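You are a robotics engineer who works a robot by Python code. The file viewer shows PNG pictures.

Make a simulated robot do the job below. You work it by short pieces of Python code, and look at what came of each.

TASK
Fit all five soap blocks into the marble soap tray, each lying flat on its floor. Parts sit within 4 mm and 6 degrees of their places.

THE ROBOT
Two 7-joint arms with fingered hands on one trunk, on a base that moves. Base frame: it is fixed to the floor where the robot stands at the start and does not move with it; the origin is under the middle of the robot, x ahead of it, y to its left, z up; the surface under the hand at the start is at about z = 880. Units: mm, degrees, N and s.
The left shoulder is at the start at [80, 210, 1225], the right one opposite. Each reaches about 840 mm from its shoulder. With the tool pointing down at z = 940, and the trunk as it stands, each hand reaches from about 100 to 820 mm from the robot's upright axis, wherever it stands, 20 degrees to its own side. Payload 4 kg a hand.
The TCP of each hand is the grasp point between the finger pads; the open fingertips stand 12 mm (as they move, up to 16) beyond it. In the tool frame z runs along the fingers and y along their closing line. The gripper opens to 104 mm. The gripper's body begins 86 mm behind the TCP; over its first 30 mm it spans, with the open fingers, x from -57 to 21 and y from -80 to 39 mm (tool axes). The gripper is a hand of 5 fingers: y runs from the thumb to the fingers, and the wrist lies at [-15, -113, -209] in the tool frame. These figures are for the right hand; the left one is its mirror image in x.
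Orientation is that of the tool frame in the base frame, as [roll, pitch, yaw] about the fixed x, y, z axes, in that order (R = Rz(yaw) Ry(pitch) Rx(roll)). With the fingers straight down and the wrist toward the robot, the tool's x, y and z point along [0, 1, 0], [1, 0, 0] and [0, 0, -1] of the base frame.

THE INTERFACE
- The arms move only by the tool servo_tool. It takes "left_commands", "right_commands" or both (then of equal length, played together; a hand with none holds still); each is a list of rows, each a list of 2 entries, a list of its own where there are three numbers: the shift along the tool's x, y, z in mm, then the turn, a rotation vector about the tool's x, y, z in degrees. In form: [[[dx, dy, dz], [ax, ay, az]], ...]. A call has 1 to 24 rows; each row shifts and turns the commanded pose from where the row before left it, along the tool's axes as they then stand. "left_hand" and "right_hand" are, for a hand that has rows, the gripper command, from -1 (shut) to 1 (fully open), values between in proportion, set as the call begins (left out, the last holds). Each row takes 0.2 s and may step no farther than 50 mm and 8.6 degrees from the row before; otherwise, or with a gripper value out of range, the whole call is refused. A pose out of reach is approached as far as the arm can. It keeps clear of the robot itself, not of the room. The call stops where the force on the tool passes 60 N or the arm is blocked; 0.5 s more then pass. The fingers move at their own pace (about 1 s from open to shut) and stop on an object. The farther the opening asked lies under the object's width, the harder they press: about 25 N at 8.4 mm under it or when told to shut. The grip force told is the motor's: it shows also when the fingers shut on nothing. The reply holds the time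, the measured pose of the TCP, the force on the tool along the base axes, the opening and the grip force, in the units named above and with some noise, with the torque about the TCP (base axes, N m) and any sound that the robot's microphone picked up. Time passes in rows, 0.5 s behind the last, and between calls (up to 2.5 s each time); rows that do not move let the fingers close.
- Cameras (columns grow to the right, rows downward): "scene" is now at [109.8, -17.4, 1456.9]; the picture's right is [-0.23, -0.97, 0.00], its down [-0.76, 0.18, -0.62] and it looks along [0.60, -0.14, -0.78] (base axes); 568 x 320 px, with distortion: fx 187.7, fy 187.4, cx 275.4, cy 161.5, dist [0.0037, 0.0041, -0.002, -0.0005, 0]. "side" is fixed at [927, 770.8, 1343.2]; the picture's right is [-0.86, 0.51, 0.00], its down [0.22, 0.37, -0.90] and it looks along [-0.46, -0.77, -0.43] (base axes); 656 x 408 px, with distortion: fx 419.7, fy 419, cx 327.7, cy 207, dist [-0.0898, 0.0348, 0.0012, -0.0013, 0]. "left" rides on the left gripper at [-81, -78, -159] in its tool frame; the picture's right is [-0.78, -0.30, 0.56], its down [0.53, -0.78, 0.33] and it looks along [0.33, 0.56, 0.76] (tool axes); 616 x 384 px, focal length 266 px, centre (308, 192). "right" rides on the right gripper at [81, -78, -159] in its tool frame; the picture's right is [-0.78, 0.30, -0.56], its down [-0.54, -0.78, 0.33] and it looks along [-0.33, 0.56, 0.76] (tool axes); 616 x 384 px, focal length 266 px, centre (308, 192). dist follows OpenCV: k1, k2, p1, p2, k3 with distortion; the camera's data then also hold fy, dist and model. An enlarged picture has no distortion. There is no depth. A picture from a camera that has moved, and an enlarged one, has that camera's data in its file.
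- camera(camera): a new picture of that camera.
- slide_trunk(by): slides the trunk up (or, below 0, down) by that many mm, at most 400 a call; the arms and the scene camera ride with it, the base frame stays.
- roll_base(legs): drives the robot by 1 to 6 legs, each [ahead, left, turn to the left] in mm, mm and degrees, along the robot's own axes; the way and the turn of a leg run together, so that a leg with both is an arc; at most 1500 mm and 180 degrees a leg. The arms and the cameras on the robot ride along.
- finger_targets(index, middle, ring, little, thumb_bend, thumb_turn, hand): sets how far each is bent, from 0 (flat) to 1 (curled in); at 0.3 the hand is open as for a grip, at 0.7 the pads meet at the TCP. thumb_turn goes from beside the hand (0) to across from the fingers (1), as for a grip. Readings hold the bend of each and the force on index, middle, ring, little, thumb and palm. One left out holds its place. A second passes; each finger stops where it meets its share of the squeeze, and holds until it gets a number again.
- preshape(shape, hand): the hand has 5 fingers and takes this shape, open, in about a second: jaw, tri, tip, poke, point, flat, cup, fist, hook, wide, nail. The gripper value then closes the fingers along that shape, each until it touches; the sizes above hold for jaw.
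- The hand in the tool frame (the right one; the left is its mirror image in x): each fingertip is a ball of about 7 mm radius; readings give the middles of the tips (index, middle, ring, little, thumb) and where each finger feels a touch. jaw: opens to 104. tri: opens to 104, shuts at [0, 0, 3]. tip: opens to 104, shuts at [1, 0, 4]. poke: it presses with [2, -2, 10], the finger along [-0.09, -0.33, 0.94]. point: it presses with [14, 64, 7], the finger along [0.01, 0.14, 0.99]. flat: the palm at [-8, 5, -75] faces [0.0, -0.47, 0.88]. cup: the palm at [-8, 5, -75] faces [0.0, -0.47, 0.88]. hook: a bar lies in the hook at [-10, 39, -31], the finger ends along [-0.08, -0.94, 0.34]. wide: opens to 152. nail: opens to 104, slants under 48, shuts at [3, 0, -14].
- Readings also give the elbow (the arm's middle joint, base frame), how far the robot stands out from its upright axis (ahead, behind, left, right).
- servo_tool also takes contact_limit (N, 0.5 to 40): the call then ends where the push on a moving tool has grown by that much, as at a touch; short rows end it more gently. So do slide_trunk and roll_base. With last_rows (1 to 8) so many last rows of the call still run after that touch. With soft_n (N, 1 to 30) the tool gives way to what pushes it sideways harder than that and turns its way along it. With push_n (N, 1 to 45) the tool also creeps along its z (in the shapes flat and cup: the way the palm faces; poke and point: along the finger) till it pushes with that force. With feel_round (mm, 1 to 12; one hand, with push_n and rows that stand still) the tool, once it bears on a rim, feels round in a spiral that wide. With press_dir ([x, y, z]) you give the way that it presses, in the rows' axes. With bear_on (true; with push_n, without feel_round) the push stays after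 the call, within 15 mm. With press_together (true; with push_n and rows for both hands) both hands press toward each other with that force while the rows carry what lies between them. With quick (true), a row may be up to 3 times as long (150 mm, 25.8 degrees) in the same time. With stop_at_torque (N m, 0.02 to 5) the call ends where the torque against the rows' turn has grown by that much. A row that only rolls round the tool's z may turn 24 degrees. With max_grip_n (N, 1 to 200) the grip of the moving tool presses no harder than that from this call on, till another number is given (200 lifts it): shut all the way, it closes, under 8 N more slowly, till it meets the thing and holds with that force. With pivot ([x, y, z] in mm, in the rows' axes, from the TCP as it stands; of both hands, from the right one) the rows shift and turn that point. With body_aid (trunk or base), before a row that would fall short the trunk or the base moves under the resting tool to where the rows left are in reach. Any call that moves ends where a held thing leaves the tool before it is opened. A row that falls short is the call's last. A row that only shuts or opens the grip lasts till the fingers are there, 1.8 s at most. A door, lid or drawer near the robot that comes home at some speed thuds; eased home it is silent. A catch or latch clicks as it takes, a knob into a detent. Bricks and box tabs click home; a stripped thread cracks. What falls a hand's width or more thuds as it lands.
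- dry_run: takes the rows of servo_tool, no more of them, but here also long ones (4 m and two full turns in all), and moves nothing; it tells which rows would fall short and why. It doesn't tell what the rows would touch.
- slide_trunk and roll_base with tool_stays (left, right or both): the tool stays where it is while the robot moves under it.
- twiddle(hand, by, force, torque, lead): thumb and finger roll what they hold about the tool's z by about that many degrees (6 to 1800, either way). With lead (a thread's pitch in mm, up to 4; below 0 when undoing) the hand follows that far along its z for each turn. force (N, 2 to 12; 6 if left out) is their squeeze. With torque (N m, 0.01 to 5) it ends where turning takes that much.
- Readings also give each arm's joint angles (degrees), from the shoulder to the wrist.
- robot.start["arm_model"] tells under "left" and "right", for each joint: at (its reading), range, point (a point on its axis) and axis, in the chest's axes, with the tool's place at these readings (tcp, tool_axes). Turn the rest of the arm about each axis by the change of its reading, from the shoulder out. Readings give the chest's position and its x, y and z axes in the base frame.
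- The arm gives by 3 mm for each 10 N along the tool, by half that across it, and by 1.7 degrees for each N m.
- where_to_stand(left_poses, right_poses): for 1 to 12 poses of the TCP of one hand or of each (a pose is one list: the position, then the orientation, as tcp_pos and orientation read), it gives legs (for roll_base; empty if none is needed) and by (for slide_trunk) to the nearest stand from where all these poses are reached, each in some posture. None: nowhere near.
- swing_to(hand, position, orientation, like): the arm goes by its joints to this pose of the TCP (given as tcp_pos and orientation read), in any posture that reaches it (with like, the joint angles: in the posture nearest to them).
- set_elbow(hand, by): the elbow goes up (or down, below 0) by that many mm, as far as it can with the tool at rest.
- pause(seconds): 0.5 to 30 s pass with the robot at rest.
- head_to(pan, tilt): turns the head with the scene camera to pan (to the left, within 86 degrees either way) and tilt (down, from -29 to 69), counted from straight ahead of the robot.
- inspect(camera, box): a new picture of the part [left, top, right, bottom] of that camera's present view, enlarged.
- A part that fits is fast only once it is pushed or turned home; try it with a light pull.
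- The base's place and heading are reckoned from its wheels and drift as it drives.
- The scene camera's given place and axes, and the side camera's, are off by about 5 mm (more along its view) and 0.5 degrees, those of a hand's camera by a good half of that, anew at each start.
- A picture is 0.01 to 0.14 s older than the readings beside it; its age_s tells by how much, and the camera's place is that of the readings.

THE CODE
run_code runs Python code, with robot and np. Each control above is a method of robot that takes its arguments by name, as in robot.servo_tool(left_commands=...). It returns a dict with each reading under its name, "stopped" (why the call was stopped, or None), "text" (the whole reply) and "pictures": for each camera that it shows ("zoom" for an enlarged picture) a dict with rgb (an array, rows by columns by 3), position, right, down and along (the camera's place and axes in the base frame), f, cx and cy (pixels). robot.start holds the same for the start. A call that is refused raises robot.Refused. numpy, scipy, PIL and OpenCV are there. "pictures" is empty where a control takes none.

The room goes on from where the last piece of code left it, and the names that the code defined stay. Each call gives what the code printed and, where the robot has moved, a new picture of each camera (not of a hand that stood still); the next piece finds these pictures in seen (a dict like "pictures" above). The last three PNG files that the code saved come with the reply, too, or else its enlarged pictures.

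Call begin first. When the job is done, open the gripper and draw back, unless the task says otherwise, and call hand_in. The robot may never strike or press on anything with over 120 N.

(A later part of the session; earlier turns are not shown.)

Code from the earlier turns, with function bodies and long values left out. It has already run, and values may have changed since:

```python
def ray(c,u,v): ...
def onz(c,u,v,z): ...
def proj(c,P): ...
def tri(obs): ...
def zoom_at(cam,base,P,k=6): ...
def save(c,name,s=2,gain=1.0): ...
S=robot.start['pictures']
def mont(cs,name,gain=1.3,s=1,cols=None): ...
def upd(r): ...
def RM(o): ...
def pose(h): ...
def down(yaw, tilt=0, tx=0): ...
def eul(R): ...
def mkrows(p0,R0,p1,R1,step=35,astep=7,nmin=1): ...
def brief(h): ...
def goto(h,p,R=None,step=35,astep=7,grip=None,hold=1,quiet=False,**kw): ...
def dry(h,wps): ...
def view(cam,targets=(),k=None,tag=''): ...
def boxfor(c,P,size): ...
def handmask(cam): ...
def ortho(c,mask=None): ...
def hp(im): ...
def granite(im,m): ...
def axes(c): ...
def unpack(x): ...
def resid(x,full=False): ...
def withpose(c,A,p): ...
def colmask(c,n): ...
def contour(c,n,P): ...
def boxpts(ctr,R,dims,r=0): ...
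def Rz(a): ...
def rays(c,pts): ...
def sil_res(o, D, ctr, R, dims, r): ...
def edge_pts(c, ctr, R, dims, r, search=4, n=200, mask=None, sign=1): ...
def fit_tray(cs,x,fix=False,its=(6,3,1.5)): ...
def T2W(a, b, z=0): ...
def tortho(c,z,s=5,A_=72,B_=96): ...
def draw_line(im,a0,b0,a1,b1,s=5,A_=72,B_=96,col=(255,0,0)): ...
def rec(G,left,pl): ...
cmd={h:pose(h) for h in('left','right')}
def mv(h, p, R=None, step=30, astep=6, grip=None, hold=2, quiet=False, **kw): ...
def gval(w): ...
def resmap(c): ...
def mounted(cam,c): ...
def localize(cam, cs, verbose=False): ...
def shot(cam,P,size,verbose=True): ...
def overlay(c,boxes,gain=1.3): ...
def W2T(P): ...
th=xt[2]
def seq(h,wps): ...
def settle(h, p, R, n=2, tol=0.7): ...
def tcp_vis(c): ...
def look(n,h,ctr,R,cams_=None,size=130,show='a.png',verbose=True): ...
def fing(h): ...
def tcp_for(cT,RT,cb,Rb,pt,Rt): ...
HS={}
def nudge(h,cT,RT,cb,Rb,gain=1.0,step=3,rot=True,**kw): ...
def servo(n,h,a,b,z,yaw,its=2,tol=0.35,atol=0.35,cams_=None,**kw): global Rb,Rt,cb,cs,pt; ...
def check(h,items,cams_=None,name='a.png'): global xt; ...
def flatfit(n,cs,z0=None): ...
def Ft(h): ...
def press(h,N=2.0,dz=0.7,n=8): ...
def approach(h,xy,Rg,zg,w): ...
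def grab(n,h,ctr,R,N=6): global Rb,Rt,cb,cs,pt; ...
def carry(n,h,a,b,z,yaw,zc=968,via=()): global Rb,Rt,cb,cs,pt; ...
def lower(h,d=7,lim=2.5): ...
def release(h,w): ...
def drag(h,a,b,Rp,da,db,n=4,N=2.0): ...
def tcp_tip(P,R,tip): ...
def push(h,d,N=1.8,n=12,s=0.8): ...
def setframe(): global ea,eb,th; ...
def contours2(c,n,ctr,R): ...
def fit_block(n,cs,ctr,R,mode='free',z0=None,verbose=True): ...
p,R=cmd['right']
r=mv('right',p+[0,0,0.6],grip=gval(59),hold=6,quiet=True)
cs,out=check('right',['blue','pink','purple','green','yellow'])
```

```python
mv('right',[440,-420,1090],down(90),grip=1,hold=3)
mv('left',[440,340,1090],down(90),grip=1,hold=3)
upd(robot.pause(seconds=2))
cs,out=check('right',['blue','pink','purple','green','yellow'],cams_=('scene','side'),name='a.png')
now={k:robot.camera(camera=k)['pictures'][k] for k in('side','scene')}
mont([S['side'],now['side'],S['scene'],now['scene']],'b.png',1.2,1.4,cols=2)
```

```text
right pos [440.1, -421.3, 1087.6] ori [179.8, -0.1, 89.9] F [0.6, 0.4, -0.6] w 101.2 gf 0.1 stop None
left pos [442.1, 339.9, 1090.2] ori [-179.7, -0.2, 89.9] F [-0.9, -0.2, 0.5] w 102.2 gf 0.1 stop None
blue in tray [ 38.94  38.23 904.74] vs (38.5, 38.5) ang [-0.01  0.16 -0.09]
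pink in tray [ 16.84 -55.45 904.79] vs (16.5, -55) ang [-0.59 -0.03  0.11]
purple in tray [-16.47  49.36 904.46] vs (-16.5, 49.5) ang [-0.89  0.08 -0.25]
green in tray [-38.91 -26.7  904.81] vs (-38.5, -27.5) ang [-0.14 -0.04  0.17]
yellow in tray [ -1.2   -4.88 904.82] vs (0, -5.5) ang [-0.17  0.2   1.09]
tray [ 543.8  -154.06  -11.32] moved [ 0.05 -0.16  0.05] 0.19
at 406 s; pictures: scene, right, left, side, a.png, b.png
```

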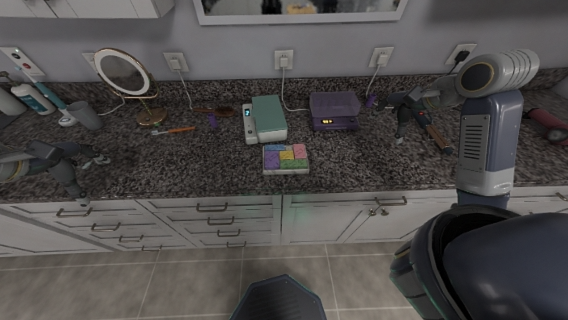

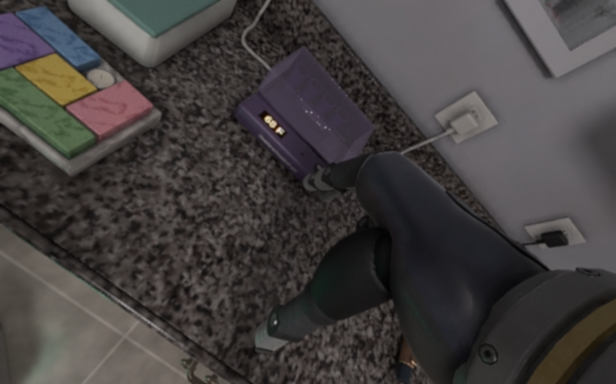

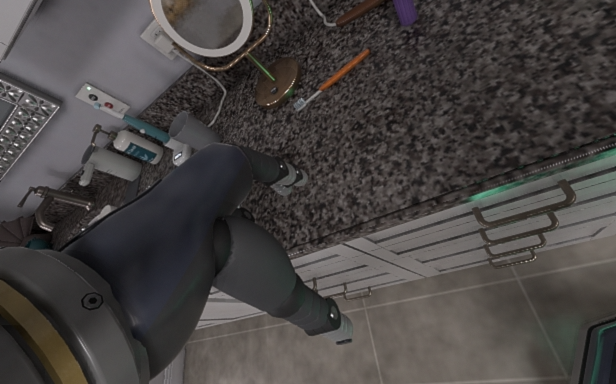

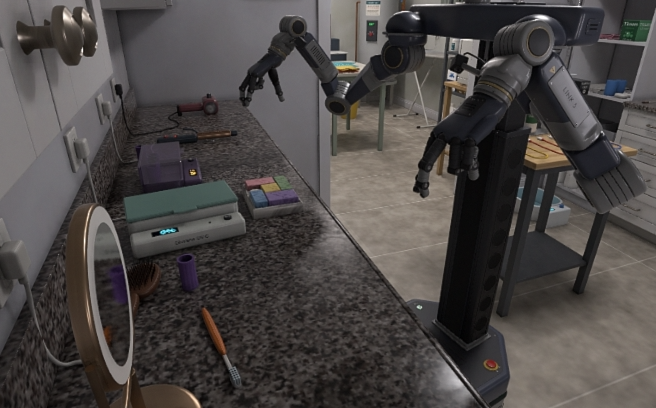

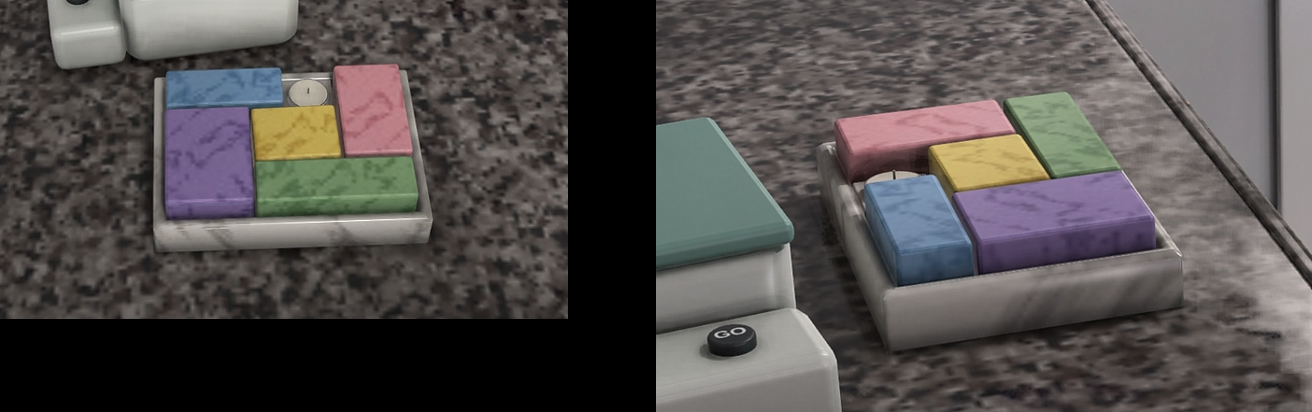

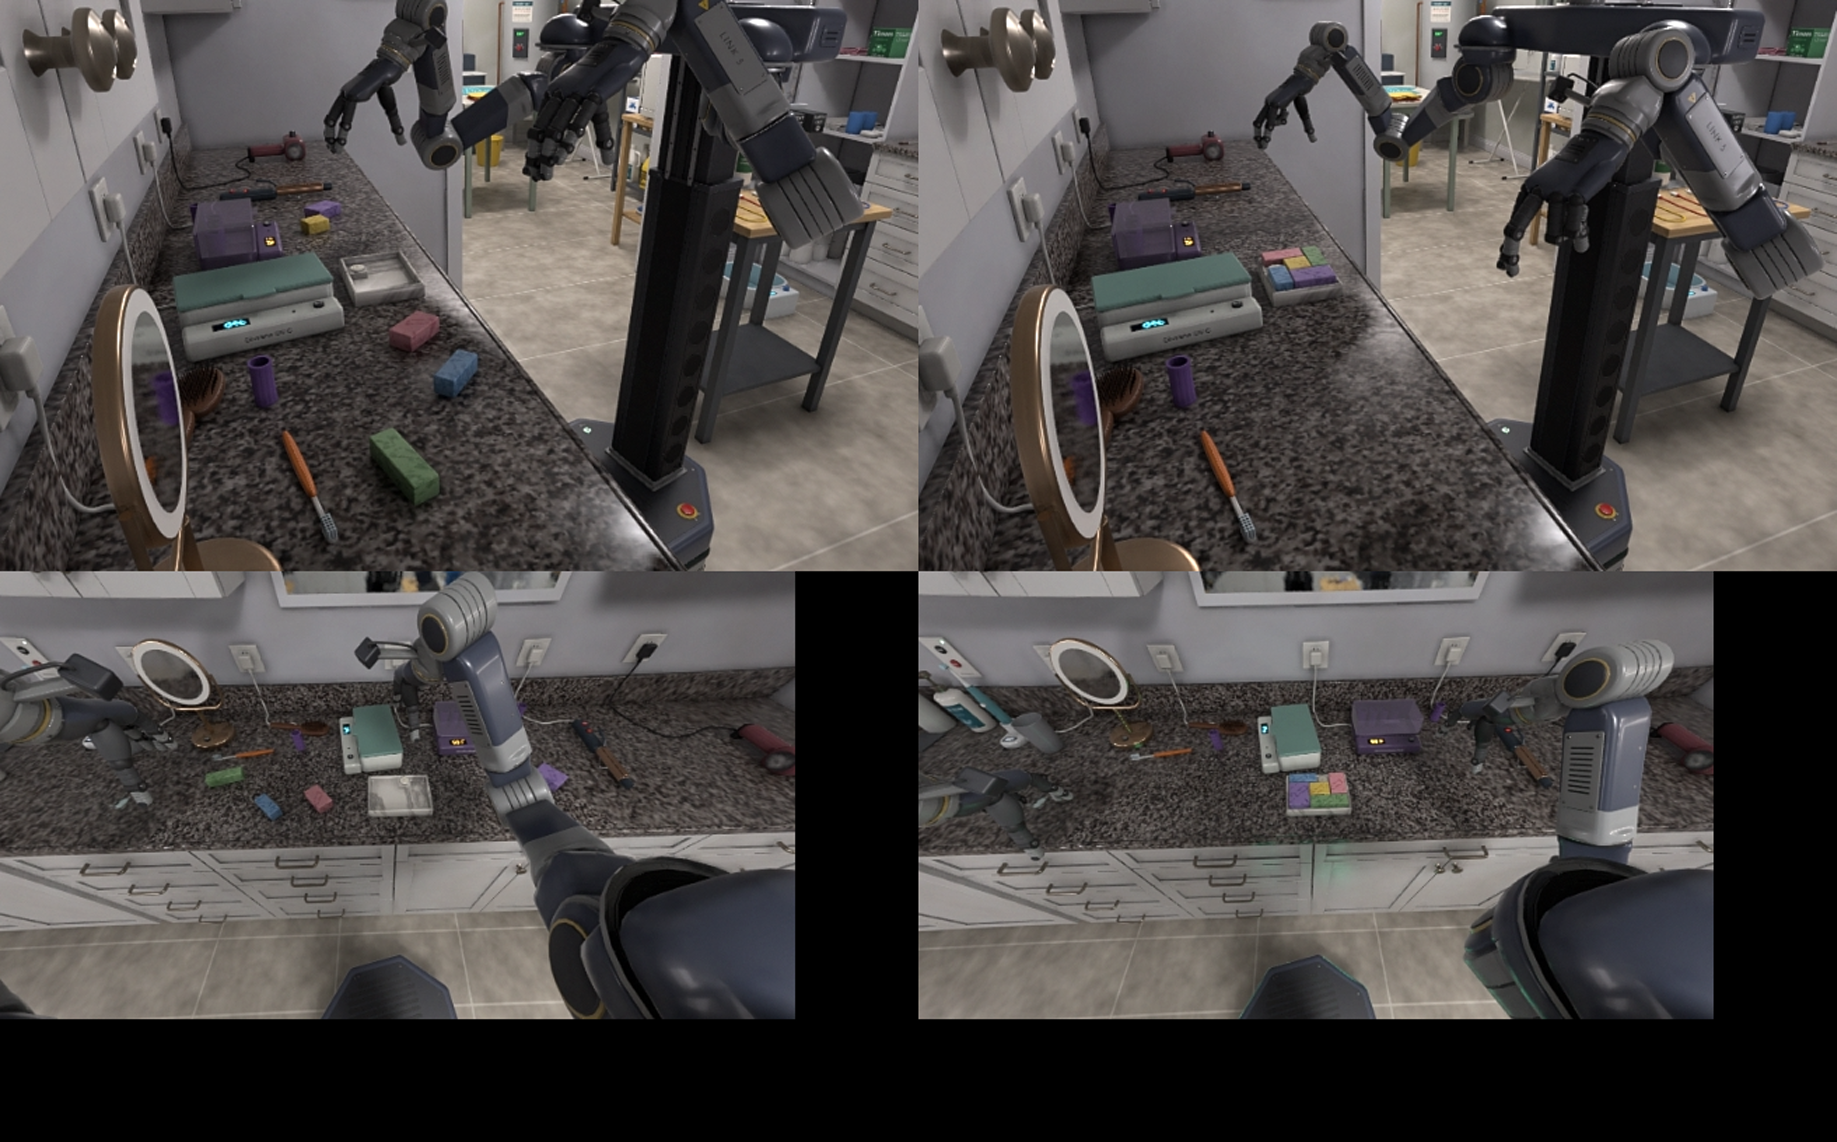

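Request:
hand_in()

```text
Handed in.
```

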